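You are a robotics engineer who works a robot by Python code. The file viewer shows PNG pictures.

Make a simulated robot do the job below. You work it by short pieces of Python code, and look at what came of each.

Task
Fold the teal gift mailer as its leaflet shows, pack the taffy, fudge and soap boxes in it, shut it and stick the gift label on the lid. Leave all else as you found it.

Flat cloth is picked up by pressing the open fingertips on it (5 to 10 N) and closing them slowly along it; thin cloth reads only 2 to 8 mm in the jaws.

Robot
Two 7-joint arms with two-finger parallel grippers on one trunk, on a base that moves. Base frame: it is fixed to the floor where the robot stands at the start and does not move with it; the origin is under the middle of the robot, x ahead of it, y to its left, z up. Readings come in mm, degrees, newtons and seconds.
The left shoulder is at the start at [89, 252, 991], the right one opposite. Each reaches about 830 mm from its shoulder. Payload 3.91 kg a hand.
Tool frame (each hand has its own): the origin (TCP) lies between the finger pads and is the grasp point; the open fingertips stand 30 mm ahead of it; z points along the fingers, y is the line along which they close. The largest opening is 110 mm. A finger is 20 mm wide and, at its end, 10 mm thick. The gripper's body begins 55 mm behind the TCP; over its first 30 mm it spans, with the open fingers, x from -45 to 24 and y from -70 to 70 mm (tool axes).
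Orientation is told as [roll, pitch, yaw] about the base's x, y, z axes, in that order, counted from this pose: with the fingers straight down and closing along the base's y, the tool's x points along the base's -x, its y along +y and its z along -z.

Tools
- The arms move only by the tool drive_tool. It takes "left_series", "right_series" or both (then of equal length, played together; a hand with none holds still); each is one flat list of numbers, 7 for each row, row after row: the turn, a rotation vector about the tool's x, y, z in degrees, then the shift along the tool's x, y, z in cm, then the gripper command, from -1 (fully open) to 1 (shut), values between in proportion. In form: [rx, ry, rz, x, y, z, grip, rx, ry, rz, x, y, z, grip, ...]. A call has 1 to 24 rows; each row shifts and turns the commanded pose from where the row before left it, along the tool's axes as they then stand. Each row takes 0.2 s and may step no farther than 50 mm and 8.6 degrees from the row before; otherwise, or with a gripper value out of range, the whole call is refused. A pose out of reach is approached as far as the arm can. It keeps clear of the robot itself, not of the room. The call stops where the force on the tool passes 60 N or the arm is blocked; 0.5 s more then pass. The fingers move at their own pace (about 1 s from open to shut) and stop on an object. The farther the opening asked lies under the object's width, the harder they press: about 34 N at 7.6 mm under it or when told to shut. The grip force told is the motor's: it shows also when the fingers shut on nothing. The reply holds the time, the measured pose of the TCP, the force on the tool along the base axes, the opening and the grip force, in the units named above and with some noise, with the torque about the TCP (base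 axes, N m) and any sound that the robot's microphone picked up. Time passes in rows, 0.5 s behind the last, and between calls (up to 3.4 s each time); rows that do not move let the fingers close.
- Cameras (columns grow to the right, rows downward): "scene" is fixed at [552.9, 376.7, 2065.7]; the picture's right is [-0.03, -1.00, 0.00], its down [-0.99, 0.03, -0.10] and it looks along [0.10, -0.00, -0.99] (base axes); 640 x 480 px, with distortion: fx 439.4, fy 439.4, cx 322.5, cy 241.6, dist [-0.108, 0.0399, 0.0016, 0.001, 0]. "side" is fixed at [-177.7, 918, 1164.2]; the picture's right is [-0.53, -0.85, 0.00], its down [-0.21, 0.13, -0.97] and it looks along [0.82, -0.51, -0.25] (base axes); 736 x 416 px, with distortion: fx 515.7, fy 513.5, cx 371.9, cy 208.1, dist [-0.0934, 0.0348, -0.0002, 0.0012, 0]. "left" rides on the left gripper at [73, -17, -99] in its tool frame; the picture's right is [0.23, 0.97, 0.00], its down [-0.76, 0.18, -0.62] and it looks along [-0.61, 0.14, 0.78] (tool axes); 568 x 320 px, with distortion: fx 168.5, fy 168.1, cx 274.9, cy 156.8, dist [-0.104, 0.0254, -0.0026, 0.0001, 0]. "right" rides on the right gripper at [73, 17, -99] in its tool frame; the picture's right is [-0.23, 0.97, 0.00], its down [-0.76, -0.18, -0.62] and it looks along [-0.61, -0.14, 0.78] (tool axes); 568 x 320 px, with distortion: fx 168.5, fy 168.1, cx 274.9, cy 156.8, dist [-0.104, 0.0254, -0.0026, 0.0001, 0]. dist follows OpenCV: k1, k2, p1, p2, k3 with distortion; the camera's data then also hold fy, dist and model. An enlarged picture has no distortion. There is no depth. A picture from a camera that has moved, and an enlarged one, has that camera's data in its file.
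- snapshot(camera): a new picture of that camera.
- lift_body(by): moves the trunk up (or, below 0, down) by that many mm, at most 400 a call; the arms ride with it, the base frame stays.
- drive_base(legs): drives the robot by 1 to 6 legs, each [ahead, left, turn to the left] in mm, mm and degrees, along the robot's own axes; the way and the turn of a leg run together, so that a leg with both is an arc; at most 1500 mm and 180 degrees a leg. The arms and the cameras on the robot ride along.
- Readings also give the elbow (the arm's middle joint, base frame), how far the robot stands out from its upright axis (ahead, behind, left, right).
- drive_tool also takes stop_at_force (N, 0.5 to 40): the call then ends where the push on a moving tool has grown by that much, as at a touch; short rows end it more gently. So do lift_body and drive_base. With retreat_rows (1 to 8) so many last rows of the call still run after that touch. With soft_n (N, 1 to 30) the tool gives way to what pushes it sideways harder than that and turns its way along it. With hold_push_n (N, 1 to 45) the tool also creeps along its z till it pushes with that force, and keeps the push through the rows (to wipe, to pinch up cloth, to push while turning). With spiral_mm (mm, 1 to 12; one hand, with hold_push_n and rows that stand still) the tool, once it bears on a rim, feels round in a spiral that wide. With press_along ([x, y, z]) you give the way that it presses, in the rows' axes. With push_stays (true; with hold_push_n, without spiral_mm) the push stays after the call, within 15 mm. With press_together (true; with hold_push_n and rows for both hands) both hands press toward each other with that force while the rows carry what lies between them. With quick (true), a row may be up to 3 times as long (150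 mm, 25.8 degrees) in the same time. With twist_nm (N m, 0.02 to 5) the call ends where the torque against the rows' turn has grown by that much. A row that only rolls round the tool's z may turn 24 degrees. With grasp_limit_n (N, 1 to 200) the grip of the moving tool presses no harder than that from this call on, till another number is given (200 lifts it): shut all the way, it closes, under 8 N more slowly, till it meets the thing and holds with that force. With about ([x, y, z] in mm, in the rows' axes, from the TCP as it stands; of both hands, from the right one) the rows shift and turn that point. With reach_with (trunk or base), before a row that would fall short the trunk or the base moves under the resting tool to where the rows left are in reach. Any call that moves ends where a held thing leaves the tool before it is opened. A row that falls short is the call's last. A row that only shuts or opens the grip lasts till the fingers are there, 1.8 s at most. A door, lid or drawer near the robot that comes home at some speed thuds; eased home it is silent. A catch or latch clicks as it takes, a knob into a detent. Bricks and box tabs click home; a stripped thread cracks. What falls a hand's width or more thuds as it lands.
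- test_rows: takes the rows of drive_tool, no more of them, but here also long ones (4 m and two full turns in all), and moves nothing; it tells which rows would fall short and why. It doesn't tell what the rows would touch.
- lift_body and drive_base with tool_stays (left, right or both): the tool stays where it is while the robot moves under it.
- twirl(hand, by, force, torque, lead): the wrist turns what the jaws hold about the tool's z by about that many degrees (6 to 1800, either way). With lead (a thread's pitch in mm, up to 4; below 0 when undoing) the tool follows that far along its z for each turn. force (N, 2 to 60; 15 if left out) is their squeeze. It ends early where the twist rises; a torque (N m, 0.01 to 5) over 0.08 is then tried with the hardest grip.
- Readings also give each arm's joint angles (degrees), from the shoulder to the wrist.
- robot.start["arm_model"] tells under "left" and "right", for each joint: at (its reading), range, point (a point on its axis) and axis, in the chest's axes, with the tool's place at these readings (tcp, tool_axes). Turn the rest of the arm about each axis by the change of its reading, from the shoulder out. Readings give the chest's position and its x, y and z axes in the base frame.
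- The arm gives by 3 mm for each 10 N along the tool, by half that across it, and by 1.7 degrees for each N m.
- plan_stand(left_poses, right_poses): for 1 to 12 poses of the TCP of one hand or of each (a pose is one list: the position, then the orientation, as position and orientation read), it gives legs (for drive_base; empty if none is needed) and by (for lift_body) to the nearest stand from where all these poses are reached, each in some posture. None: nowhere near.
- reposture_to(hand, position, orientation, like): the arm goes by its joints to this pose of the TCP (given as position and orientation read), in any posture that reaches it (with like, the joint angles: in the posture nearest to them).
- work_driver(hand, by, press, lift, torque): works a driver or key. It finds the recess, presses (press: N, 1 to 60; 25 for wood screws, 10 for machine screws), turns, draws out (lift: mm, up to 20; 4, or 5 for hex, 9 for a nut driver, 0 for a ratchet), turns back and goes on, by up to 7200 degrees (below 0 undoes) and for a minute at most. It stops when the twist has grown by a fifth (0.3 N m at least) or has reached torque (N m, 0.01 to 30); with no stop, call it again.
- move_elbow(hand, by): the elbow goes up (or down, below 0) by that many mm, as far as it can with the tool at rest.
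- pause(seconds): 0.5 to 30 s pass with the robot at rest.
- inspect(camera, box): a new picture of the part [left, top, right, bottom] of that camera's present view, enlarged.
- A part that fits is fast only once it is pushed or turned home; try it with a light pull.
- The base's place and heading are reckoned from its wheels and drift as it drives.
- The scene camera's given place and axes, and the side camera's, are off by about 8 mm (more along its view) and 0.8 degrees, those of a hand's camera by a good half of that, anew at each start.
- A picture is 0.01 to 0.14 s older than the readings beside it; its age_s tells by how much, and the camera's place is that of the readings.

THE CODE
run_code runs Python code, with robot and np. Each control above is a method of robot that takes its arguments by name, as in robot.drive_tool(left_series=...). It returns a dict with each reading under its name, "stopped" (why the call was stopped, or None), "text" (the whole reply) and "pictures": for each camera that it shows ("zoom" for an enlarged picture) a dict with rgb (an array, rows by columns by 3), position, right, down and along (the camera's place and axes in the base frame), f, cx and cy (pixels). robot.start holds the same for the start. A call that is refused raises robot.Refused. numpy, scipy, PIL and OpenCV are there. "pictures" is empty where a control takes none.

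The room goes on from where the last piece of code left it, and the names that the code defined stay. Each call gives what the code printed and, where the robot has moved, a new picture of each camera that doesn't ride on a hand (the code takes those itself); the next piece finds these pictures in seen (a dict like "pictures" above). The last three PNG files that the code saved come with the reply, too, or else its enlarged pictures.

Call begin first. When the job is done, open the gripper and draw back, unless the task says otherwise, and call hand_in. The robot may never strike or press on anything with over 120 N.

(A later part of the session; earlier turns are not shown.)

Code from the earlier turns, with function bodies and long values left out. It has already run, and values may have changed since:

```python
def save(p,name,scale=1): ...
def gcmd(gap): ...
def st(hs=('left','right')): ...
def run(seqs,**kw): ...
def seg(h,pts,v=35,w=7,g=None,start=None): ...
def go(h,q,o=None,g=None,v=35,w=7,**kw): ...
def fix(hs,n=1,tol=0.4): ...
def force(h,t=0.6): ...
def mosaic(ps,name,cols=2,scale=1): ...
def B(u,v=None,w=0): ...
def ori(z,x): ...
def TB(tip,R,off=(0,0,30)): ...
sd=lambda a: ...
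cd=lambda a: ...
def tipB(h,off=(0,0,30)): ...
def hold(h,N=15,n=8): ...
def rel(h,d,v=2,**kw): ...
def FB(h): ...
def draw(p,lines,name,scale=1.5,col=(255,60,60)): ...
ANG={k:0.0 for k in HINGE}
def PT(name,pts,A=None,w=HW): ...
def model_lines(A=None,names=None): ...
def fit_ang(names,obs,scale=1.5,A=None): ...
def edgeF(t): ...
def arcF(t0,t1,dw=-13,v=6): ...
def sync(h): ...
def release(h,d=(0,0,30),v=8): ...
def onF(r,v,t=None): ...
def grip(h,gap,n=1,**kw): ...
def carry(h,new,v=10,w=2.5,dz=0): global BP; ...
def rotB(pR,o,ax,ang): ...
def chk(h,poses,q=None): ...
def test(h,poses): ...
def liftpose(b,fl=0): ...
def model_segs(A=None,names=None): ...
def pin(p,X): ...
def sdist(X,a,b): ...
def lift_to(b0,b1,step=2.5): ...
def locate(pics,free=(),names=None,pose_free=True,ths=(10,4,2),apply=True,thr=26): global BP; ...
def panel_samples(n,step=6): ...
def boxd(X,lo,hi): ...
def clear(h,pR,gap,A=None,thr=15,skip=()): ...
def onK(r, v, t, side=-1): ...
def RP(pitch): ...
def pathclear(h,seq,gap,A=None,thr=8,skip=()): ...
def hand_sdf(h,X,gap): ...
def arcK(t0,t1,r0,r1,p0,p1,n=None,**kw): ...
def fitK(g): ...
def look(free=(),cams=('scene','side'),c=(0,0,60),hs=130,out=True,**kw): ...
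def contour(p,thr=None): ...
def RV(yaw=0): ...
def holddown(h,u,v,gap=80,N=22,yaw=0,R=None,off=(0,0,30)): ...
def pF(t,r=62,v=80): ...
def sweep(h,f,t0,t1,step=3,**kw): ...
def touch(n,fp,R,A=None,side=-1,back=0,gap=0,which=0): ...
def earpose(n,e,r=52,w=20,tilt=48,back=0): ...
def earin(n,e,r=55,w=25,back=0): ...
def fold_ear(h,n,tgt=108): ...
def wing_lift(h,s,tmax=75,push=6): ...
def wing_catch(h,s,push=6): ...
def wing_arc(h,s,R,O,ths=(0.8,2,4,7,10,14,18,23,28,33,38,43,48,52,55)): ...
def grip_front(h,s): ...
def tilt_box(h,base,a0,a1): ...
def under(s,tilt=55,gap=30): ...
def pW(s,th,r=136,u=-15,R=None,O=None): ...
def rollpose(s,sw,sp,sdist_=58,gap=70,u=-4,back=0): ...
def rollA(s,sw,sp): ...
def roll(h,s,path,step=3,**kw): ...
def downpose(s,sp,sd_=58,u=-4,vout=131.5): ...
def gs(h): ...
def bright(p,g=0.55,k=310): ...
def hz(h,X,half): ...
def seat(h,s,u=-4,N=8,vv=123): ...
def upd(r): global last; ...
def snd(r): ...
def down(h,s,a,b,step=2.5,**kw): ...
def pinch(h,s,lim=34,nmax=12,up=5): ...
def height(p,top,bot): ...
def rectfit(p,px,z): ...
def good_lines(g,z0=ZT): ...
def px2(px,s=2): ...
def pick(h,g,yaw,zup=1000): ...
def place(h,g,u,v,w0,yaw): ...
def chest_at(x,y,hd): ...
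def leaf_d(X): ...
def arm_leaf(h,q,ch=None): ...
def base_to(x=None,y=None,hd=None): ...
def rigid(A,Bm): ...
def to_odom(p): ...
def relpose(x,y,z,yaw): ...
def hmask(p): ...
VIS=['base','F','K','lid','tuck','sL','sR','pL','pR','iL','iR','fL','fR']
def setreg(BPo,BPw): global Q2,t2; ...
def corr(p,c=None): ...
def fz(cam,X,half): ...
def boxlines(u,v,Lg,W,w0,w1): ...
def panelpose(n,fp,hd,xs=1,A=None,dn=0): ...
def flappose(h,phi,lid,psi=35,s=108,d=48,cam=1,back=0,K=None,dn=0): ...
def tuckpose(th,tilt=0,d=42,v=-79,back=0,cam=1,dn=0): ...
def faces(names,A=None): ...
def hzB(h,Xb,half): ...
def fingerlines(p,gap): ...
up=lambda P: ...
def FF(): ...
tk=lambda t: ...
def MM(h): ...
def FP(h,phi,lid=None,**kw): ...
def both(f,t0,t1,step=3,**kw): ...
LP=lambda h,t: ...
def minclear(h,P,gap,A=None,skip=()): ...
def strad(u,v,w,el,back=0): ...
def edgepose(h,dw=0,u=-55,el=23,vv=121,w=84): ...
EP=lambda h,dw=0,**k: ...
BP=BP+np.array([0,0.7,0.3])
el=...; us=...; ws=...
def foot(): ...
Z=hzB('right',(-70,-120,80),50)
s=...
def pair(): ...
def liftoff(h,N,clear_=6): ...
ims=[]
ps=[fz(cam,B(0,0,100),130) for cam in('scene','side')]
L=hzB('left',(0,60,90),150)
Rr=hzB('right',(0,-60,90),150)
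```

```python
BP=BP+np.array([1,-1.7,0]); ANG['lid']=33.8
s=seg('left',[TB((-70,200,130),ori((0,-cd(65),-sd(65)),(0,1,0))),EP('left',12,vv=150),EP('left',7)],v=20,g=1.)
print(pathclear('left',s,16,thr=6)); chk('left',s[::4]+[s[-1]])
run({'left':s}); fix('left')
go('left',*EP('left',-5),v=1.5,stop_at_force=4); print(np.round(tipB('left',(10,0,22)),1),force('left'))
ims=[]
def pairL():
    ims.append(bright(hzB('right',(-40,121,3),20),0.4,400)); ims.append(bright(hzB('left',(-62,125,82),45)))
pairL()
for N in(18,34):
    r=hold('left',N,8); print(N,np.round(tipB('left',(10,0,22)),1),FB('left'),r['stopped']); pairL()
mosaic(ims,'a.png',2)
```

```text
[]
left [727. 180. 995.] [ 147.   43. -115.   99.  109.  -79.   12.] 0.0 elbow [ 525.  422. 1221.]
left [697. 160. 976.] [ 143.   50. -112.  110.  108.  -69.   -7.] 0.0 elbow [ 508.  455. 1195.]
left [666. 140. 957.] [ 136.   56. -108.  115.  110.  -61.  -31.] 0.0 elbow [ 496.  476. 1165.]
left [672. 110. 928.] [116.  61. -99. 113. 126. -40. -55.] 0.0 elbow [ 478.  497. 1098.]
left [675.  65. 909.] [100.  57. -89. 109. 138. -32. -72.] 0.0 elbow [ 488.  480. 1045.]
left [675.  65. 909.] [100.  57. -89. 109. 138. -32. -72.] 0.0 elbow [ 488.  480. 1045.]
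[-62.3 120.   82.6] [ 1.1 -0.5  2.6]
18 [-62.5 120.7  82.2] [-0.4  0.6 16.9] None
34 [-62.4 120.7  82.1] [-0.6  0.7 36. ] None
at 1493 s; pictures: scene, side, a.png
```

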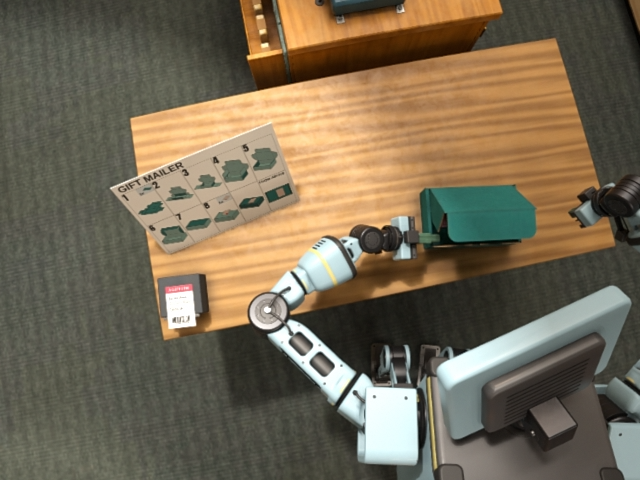

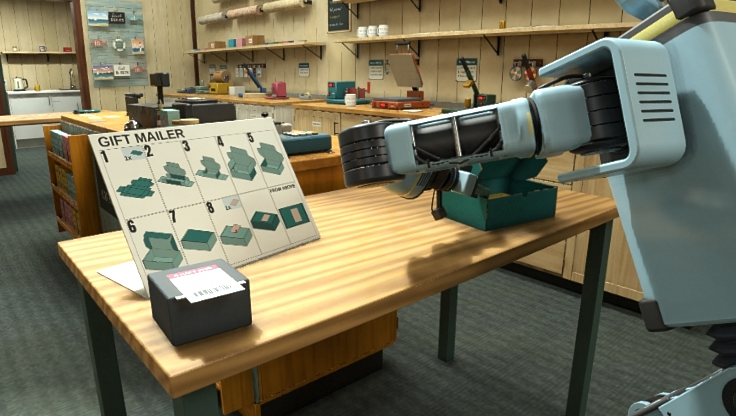

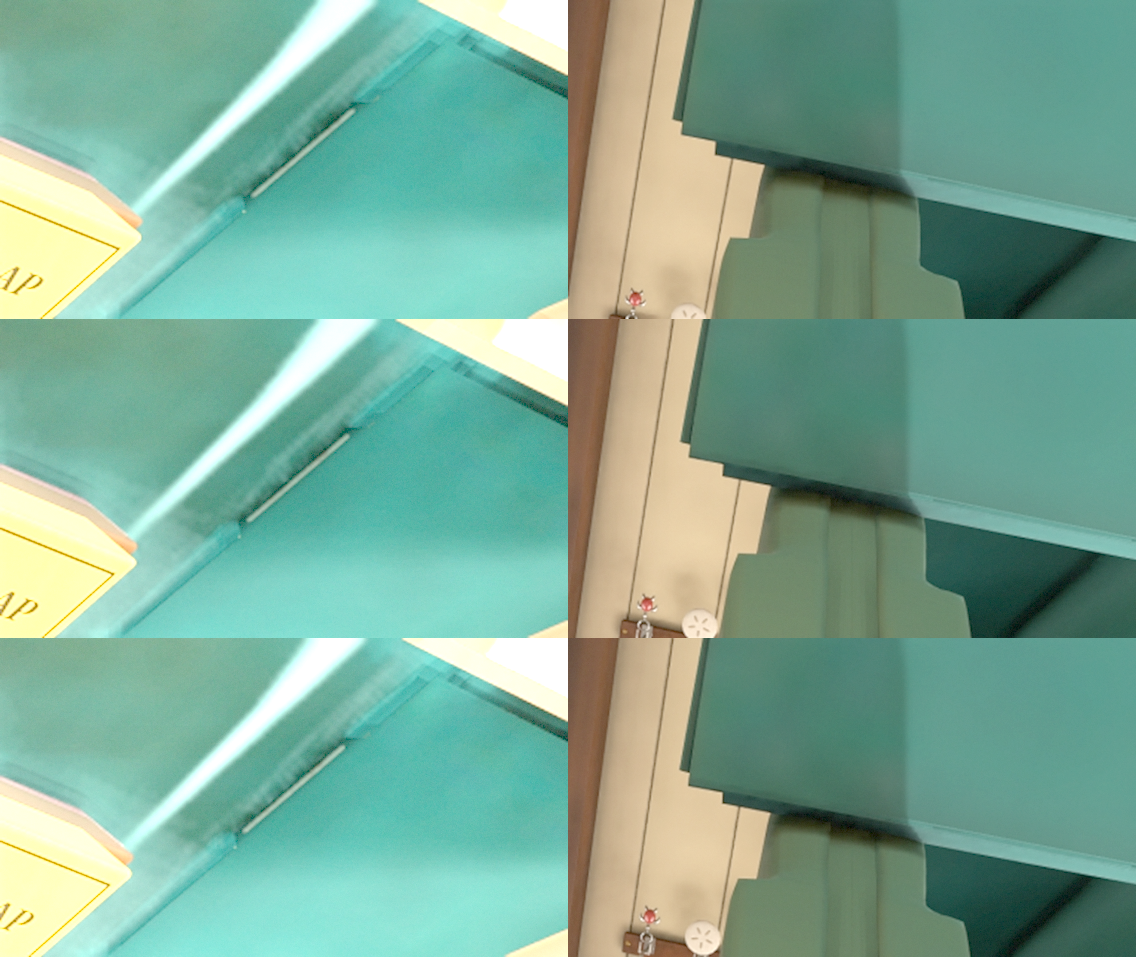

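```python
def liftoff(h,N,clear_=6):
    rel(h,(0,0,0.48*N+clear_),v=4); upd(robot.pause(seconds=0.5)); sync(h); print('lifted',gs(h))
liftoff('left',35); print(np.round(tipB('left',(10,0,22)),1))
go('left',*EP('left',9),v=3); go('left',*EP('left',14,vv=155),v=10)
s=seg('left',[TB((-70,200,130),ori((0,-cd(65),-sd(65)),(0,1,0))),TB((-95,200,135),ori((cd(65),-0.1,-sd(65)),(-1,0.1,0))),strad(us,123,ws,el,back=95)],v=20,g=gcmd(26))
print(pathclear('left',s,26,thr=8)); chk('left',s[::4]+[s[-1],strad(us,123,ws,el)])
print([minclear('left',strad(us,123,ws,el,back=b),26)[:2] for b in(95,70,50,30,15,0)])
run({'left':s}); fix('left'); st(['left'])
Z=hzB('left',(-60,110,80),140); x=locate([Z],names=VIS,apply=False); draw(bright(Z),model_lines(names=VIS),'c.png',2)
ps=[fz(cam,B(0,0,100),130) for cam in('scene','side')]; x=locate(ps,free=('lid',),names=VIS,apply=False)
save(bright(hzB('right',(-20,121,3),30),0.4,400),'a.png',1.7)
```

```text
lifted F [-0.6 -0.3 -1.2] gap 0.0 gf 18.5 tip [-62.6 109.7  94.7]
[-62.6 121.   88.6]
[]
left [673. 106. 923.] [108.  62. -93. 112. 133. -38. -65.] 0.0 elbow [ 473.  501. 1074.]
left [667. 134. 950.] [ 127.   59. -100.  115.  110.  -58.  -34.] 0.0 elbow [ 491.  488. 1133.]
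left [657. 138. 958.] [ 132.   59. -102.  123.   97.  -60.   -2.] 0.0 elbow [ 487.  488. 1149.]
left [646. 135. 960.] [ 133.   58. -102.  131.   82.  -63.   37.] 0.0 elbow [ 488.  487. 1152.]
left [634. 132. 961.] [ 133.   54. -101.  136.   73.  -73.   74.] 0.0 elbow [ 507.  469. 1159.]
left [629.  98. 949.] [ 130.   42. -102.  138.   60.  -85.  102.] 0.0 elbow [ 552.  412. 1156.]
left [631.  50. 930.] [ 126.   27. -106.  136.   46.  -97.  117.] 0.0 elbow [ 590.  334. 1140.]
left [697.  51. 862.] [ 120.   27. -113.  122.   36.  -84.  112.] 0.0 elbow [ 590.  338. 1104.]
[[(23.1, 'fing-sL'), (23.2, 'fing-F')], [(5.2, 'fing-F'), (6.6, 'fing-pL')], [(5.2, 'fing-F'), (6.1, 'fing-pL')], [(4.2, 'fing-F'), (6.1, 'fing-pL')], [(4.2, 'fing-F'), (6.1, 'fing-pL')], [(4.2, 'fing-F'), (5.0, 'body-sL')]]
left p [629.2  51.5 930.6] o [  0.3 -43.8   0.7] F [0.3 0.7 0.1] gap 26.0 gf 0.0 J [ 136   24 -114  136   50  -89  123]
locate d [-1.79, 0.34, 1.26] n [215] med [0.3]
locate d [-0.99, -0.29, -0.15, 0.4] n [180, 364] med [0.61, 0.58]
at 1503 s; pictures: scene, side, c.png, a.png
```

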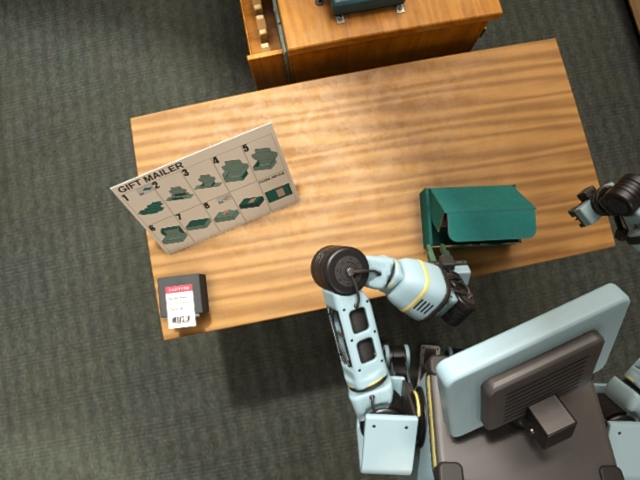

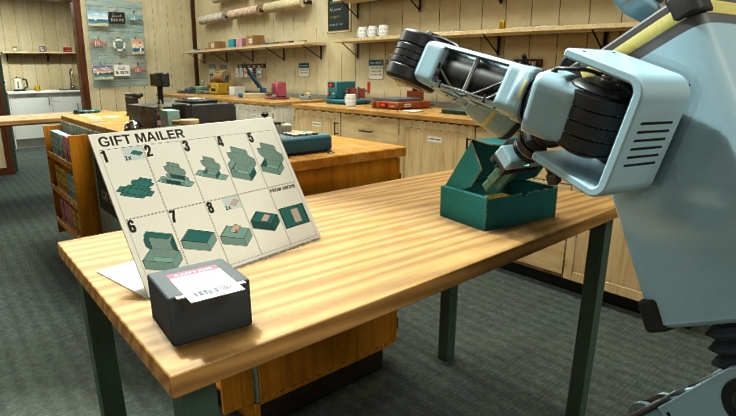

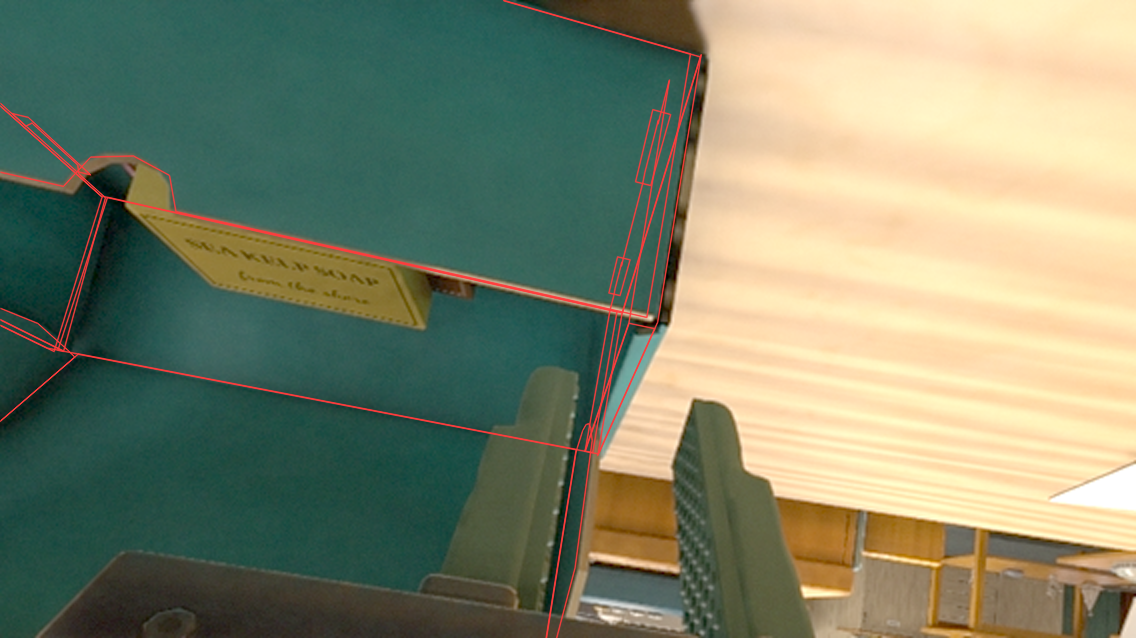

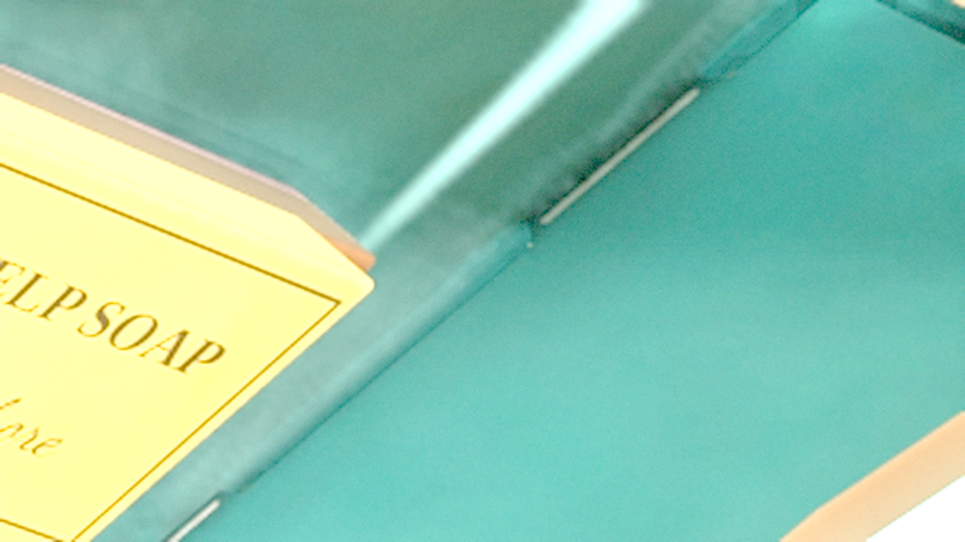

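```python
r=go('left',*strad(us,124,ws+0.5,el,back=45),v=8,stop_at_force=4); fix('left')
r=go('left',*strad(us,124,ws+0.5,el),v=5,stop_at_force=4); fix('left'); print(gs('left'))
ims=[]
def footL(): ims.append(bright(hzB('right',(-35,121,12),30),0.4,400))
footL()
P=strad(us,125.8,ws+0.5,el); run({'left':[(*P,gcmd(15))]*3},grasp_limit_n=200); run({'left':[(*P,1.)]*5}); print(gs('left')); footL()
upd(robot.pause(seconds=20)); print(gs('left')); footL()
grip('left',20,n=3); footL()
mosaic(ims,'a.png',2)
```

```text
F [-0.3 -0.3 -0.2] gap 26.0 gf 0.0 tip [-19.2 126.1  39.7]
F [ 0.3 -0.   1.7] gap 8.8 gf 34.6 tip [-19.7 126.9  40.9]
F [ 0.3 -0.3  2.9] gap 8.8 gf 33.9 tip [-19.7 126.9  41. ]
at 1532 s; pictures: scene, side, a.png
```

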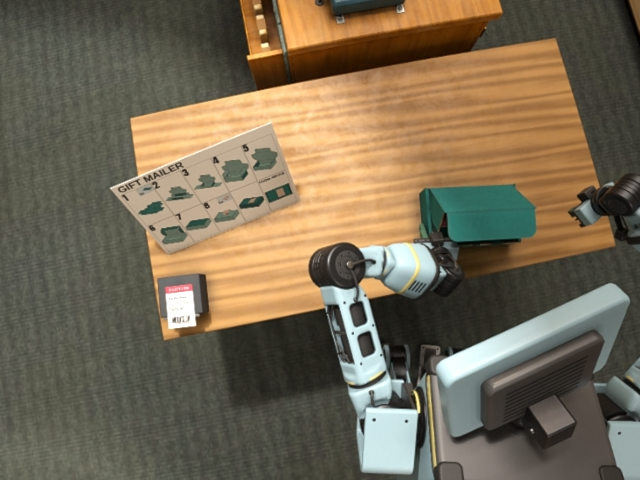

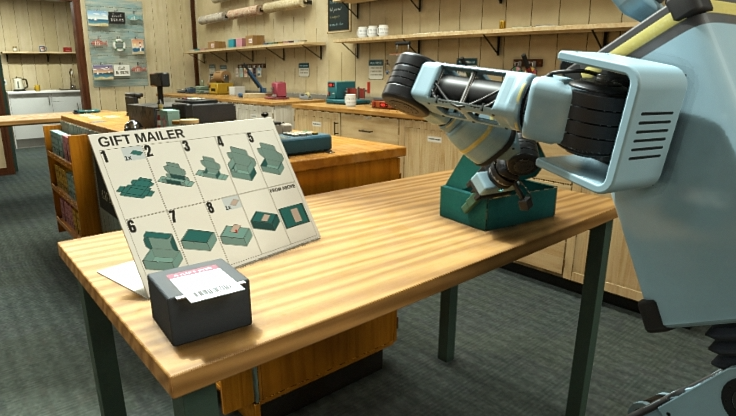

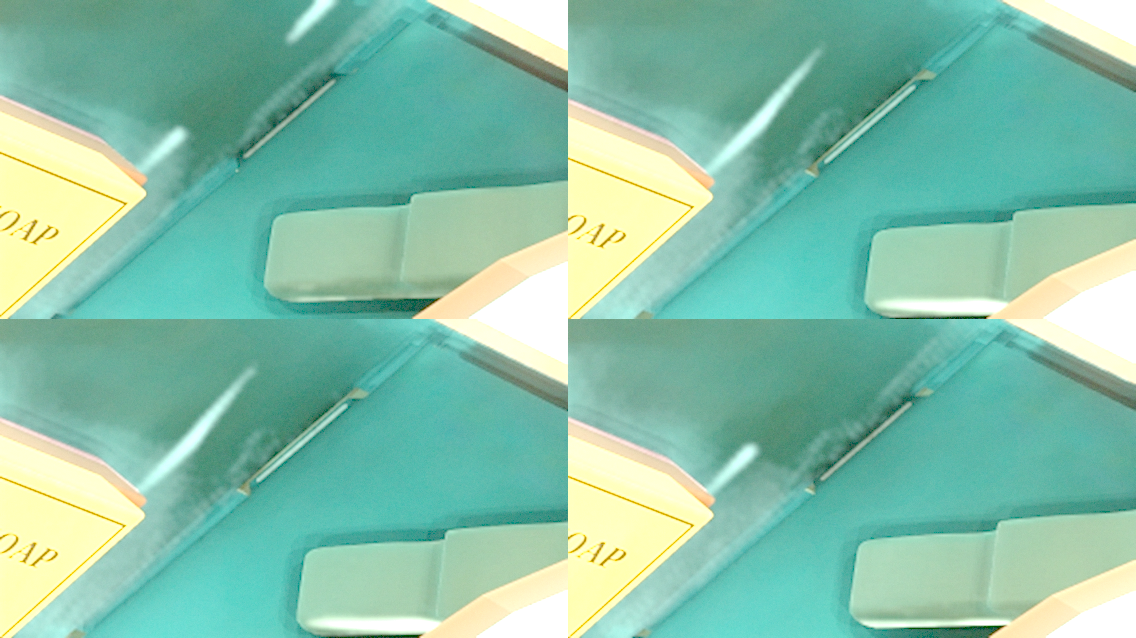

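```python
go('left',*strad(us,125.8,ws+1.5,el,back=95),v=10)
s=seg('left',[TB((-95,200,135),ori((cd(65),-0.1,-sd(65)),(-1,0.1,0))),TB((-70,200,130),ori((0,-cd(65),-sd(65)),(0,1,0))),EP('left',12,vv=150),EP('left',7,vv=122)],v=20,g=1.)
print(pathclear('left',s,20,thr=6))
run({'left':s}); fix('left')
go('left',*EP('left',-5,vv=122),v=1.5,stop_at_force=4); print(np.round(tipB('left',(10,0,22)),1),force('left'))
ims=[]; pairL()
for N in(18,34):
    r=hold('left',N,8); print(N,np.round(tipB('left',(10,0,22)),1),FB('left'),r['stopped']); pairL()
mosaic(ims,'a.png',2)
```

```text
[]
NOTE {'stopped in row 8 (left hand)': "the force on the tool changed by as much as was asked; the commanded pose now lies on the row's line, as far along as the tool got"}
STOPPED: stopped in row 8 (left hand): the force on the tool changed by as much as was asked; the commanded pose now lies on the row's line, as far along as the tool got
[-60.7 119.3  82.6] [ 0.1 -0.1 -0.3]
18 [-60.9 119.8  80.5] [-1.  -0.4 15.8] None
34 [-60.9 119.9  80.3] [-3.7 -0.4 34.1] None
at 1548 s; pictures: scene, side, a.png
```

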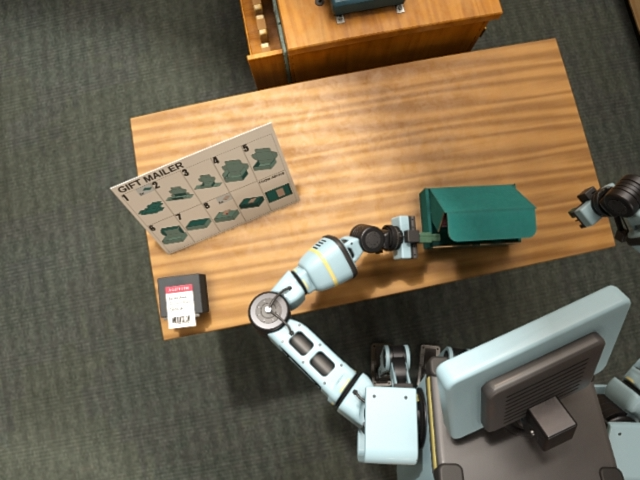

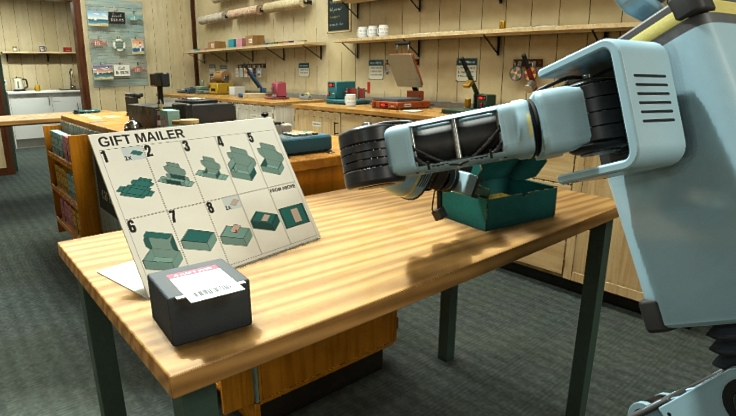

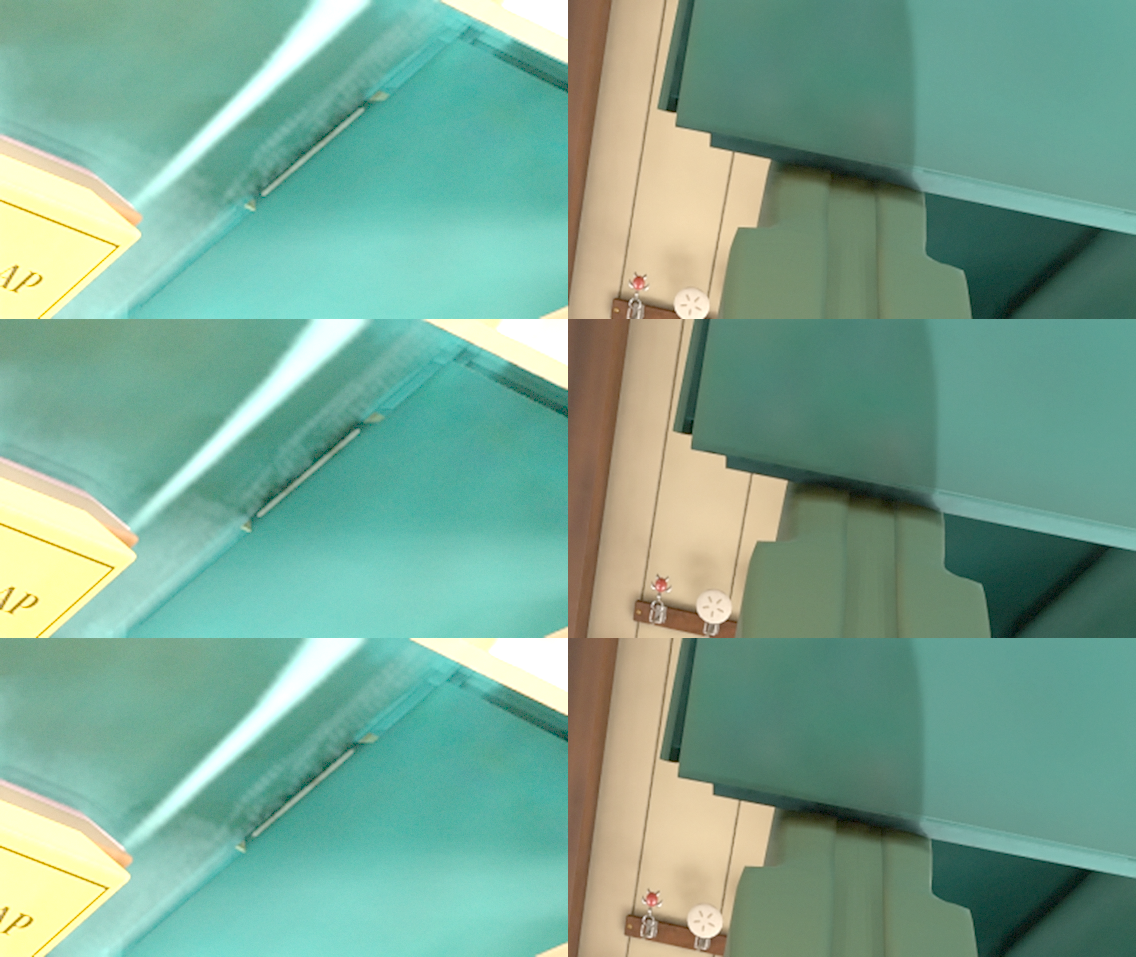

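```python
liftoff('left',34); 
go('left',*EP('left',9),v=3); go('left',*EP('left',14,vv=155),v=10)
us2,ws2=-21,43
s=seg('left',[TB((-70,200,130),ori((0,-cd(65),-sd(65)),(0,1,0))),TB((-95,200,135),ori((cd(65),-0.1,-sd(65)),(-1,0.1,0))),strad(us2,124.5,ws2,el,back=95)],v=20,g=gcmd(26))
run({'left':s}); fix('left')
Z=hzB('left',(-60,110,80),140); x=locate([Z],names=VIS,apply=False); draw(bright(Z),model_lines(names=VIS),'c.png',2)
ps=[fz(cam,B(0,0,100),130) for cam in('scene','side')]; x=locate(ps,free=('lid','F'),names=VIS,apply=False)
print([minclear('left',strad(us2,124.5,ws2+d,el),26)[:3] for d in(0,-3,-6)])
```

```text
lifted F [-0.1  0.  -0.2] gap 0.2 gf 26.4 tip [-61.1 107.3  94. ]
locate d [-1.62, 1.44, 2.04] n [254] med [0.36]
locate d [-0.25, 0.16, -0.04, 0.05, 2.71] n [220, 374] med [0.57, 0.53]
[[(5.6, 'body-fL'), (5.6, 'fing-F'), (7.6, 'fing-pL')], [(3.5, 'fing-F'), (5.3, 'body-sL'), (6.5, 'body-F')], [(1.4, 'fing-F'), (2.6, 'body-sL'), (3.9, 'body-F')]]
at 1557 s; pictures: scene, side, c.png
```

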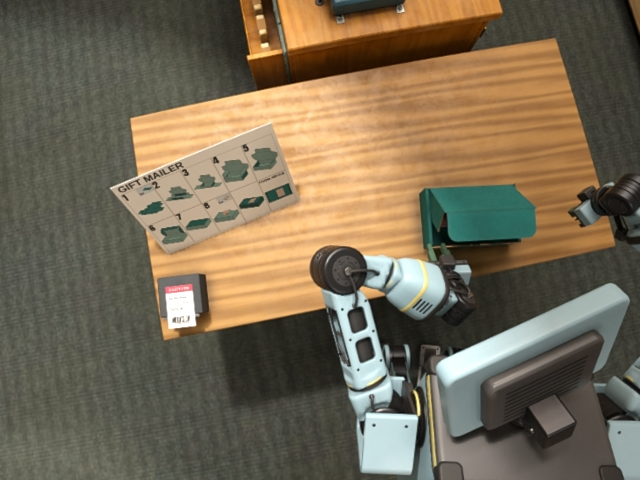

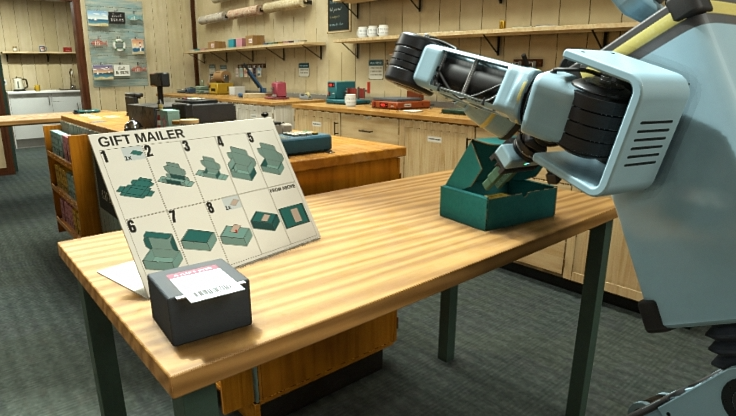

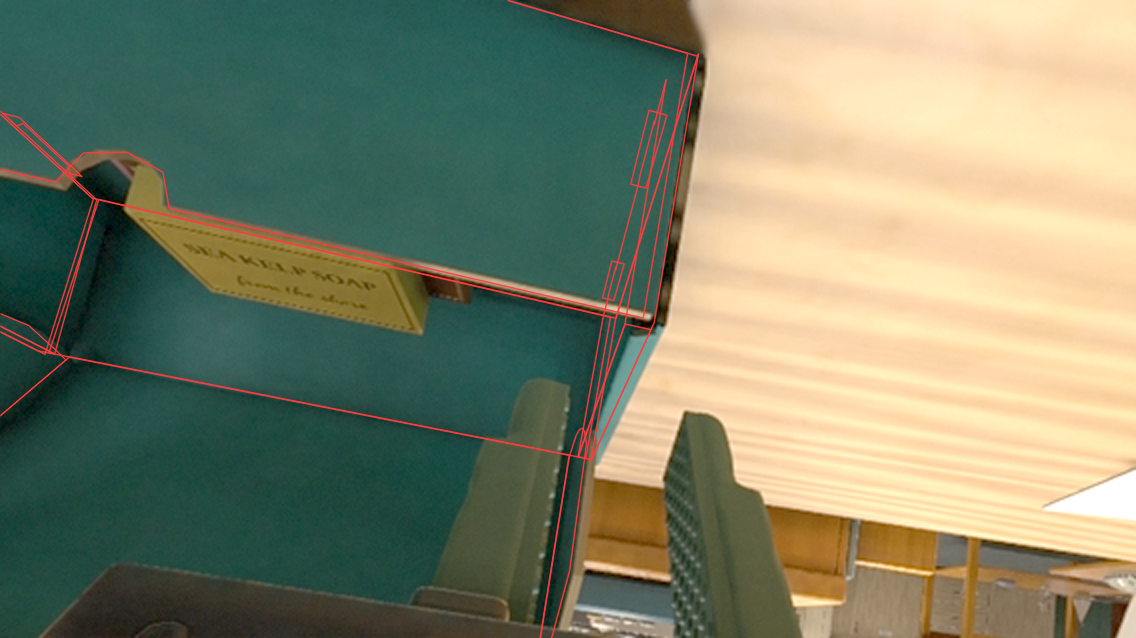

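```python
r=go('left',*strad(us2,124.5,ws2,el,back=45),v=8,stop_at_force=4); fix('left')
r=go('left',*strad(us2,124.5,ws2,el),v=5,stop_at_force=4); fix('left'); print(gs('left'))
P=strad(us2,125.8,ws2,el); run({'left':[(*P,gcmd(15))]*3},grasp_limit_n=24); run({'left':[(*P,1.)]*6}); print(gs('left'))
ims=[]; footL(); w0=tipB('left')[2]
for k in range(9):
    r=rel('left',(0,0,-2.5),v=1.3); F=FB('left'); print(k,gs('left'))
    if 'heard' in r or r['stopped'] or F[2]>50 or tipB('left')[2]<w0-4.5: break
    if k in(2,4): footL()
footL(); mosaic(ims,'a.png',2)
```

```text
F [ 0.   0.2 -0.1] gap 26.1 gf 0.1 tip [-20.8 125.4  44.3]
F [0.  0.7 0. ] gap 8.9 gf 22.6 tip [-20.6 126.5  43.6]
0 F [0.  1.  5.3] gap 8.9 gf 22.3 tip [-20.6 126.6  43.6]
1 F [ 0.   1.  11.2] gap 8.9 gf 22.5 tip [-20.6 126.6  43.6]
2 F [ 0.5  3.4 16.9] gap 8.9 gf 22.3 tip [-20.6 126.5  43.6]
3 F [-0.3  5.4 20.7] gap 8.9 gf 22.3 tip [-20.6 126.4  43.6]
4 F [ 0.4  3.9 24.4] gap 9.0 gf 22.9 tip [-20.6 126.4  43.5]
NOTE {'heard': 'click, click'}
5 F [-1.1  3.4 25.6] gap 9.5 gf 20.3 tip [-20.6 126.9  41.1]
at 1569 s; pictures: scene, side, a.png
```

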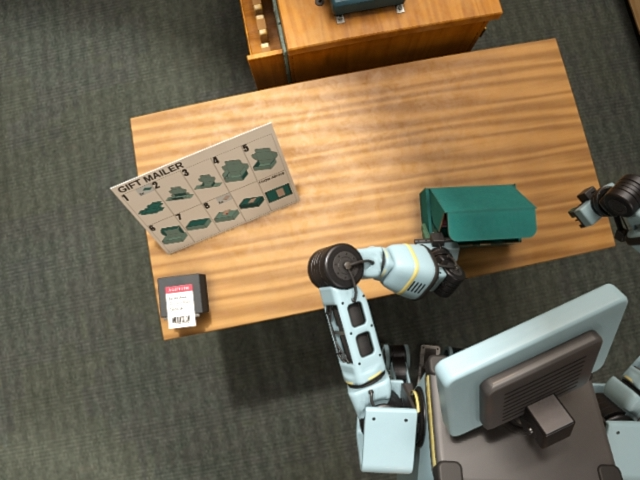

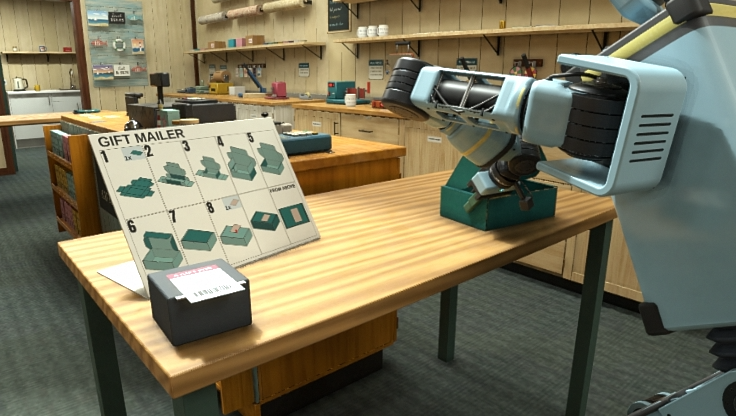

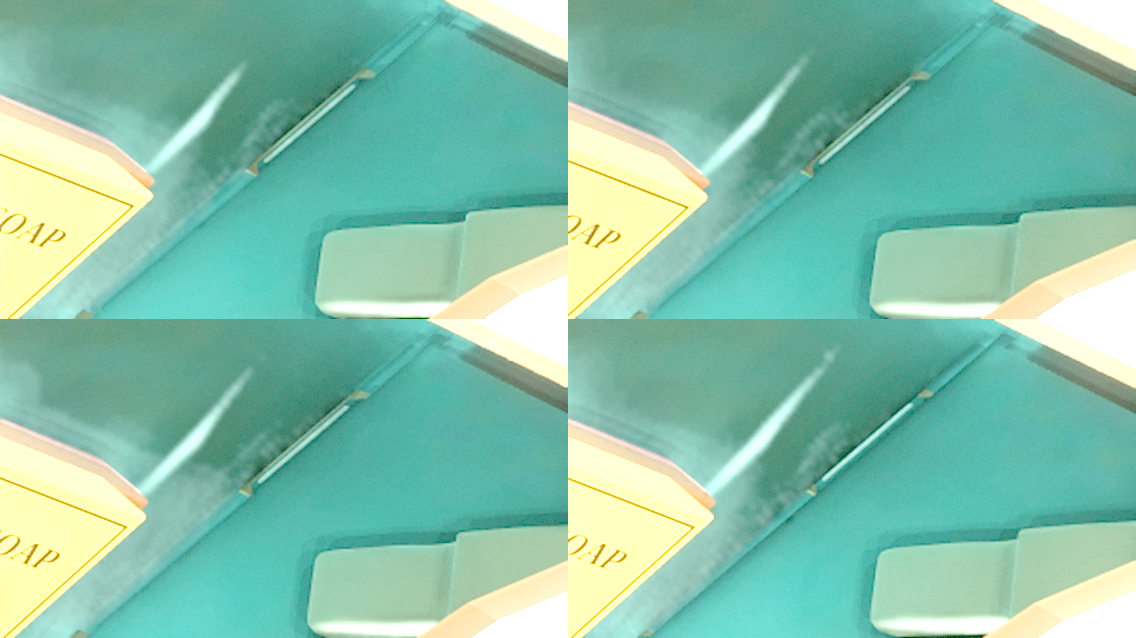

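```python
upd(robot.pause(seconds=3))
rel('left',(0,0,11),v=2); print(gs('left')); grip('left',20,n=3)
go('left',*strad(us2,126,ws2+1,el),v=3); fix('left')
go('left',*strad(us2,126,ws2+1,el,back=95),v=10)
s=seg('left',[TB((-95,200,135),ori((cd(65),-0.1,-sd(65)),(-1,0.1,0))),TB((-70,200,130),ori((0,-cd(65),-sd(65)),(0,1,0))),EP('left',12,vv=150),EP('left',7,vv=122)],v=20,g=1.)
run({'left':s}); fix('left')
go('left',*EP('left',-6,vv=122),v=1.5,stop_at_force=4); print(np.round(tipB('left',(10,0,22)),1),force('left'))
ims=[]; pairL()
for N in(18,34):
    r=hold('left',N,8); print(N,np.round(tipB('left',(10,0,22)),1),FB('left'),r['stopped']); pairL()
mosaic(ims,'a.png',2)
```

```text
F [-3.1  1.1  3.7] gap 9.1 gf 20.4 tip [-20.4 126.8  41.2]
NOTE {'stopped in row 8 (left hand)': "the force on the tool changed by as much as was asked; the commanded pose now lies on the row's line, as far along as the tool got"}
STOPPED: stopped in row 8 (left hand): the force on the tool changed by as much as was asked; the commanded pose now lies on the row's line, as far along as the tool got
[-60.9 124.7  83.2] [-0.7  0.1 -0.5]
18 [-59.6 122.7  81.7] [-0.5  0.6 17.4] None
34 [-60.7 123.1  82.7] [-2.4  1.3 33.9] None
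at 1592 s; pictures: scene, side, a.png
```

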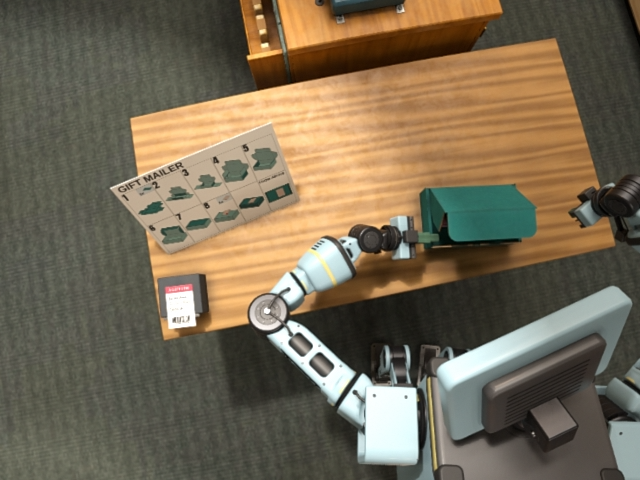

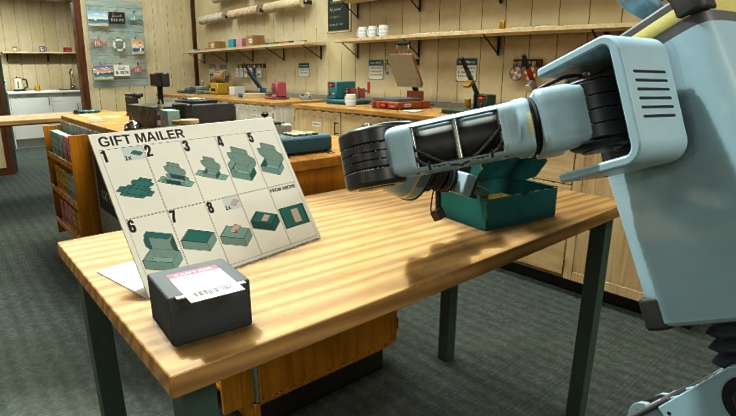

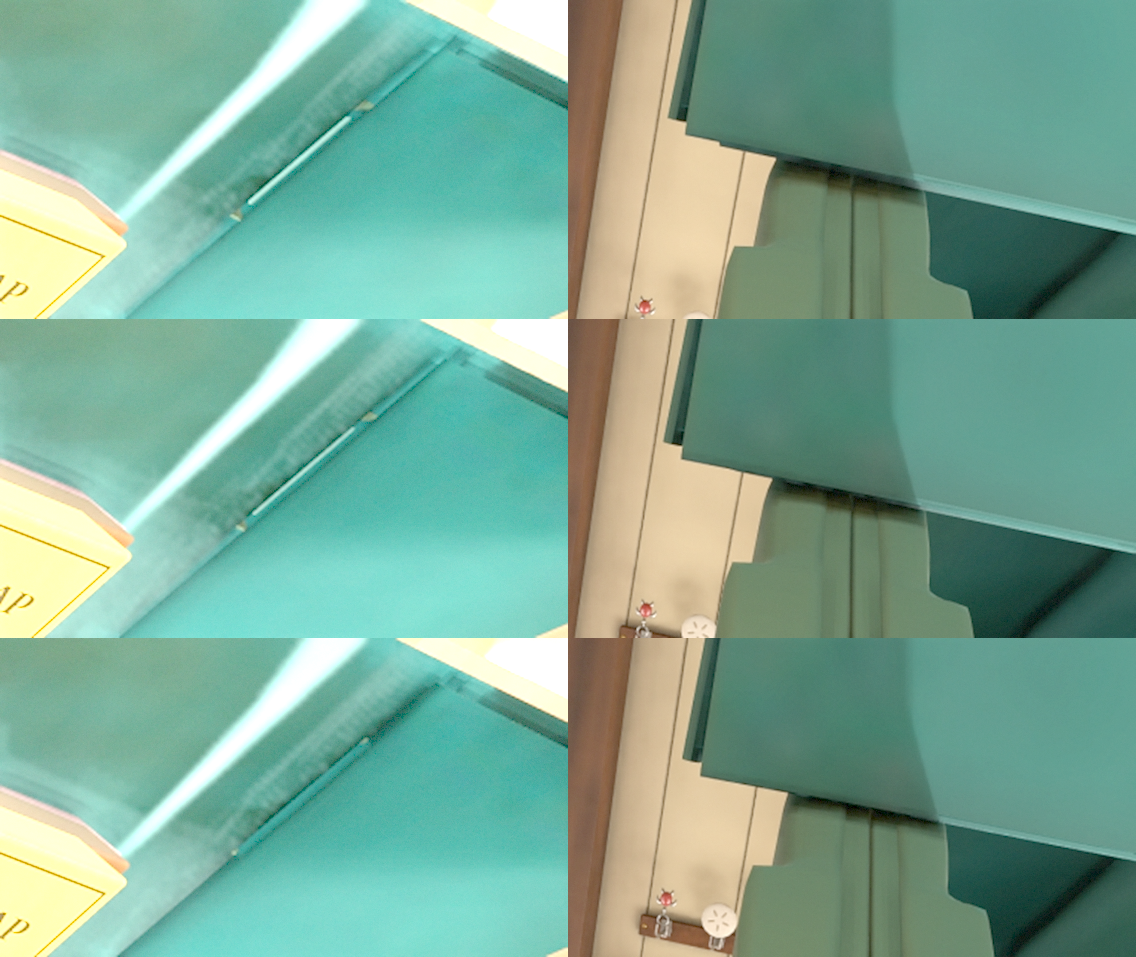

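```python
upd(robot.pause(seconds=12))
liftoff('left',34)
go('left',*EP('left',9),v=3); go('left',*EP('left',14,vv=155),v=10)
go('left',*TB((-70,200,130),ori((0,-cd(65),-sd(65)),(0,1,0))),v=20)
go('left',*TB((-20,235,170),RV(-35)),v=20)
ps=[fz(cam,B(0,0,100),130) for cam in('scene','side')]; x=locate(ps,free=('K','lid','tuck','F'),names=VIS); print(BP,{k:round(ANG[k],1) for k in('K','lid','tuck','F')})
L=hzB('left',(0,60,90),150); Rr=hzB('right',(0,-60,90),150); x=locate([L,Rr],names=VIS,apply=False)
mosaic([bright(hzB('left',(-10,-121,3),30),0.4,400),bright(hzB('right',(-10,121,3),30),0.4,400)],'a.png',2)
draw(bright(ps[1]),model_lines(names=VIS),'b.png',1.5)
mosaic([draw(bright(L),model_lines(names=VIS),None,1.6),draw(bright(Rr),model_lines(names=VIS),None,1.6)],'c.png',1)
```

```text
lifted F [-0.2 -0.4 -0.4] gap 0.4 gf 0.1 tip [-60.3 114.1  94. ]
locate d [0.03, -0.33, 0.1, 0.04, -0.28, -0.02, 2.83] n [221, 432] med [0.61, 0.5]
[739.6 -71.3   1.1] {'K': np.float64(90.9), 'lid': np.float64(33.5), 'tuck': np.float64(62.8), 'F': np.float64(92.8)}
locate d [-0.5, 1.29, -0.11] n [227, 283] med [0.88, 0.63]
at 1612 s; pictures: scene, side, a.png, b.png, c.png
```

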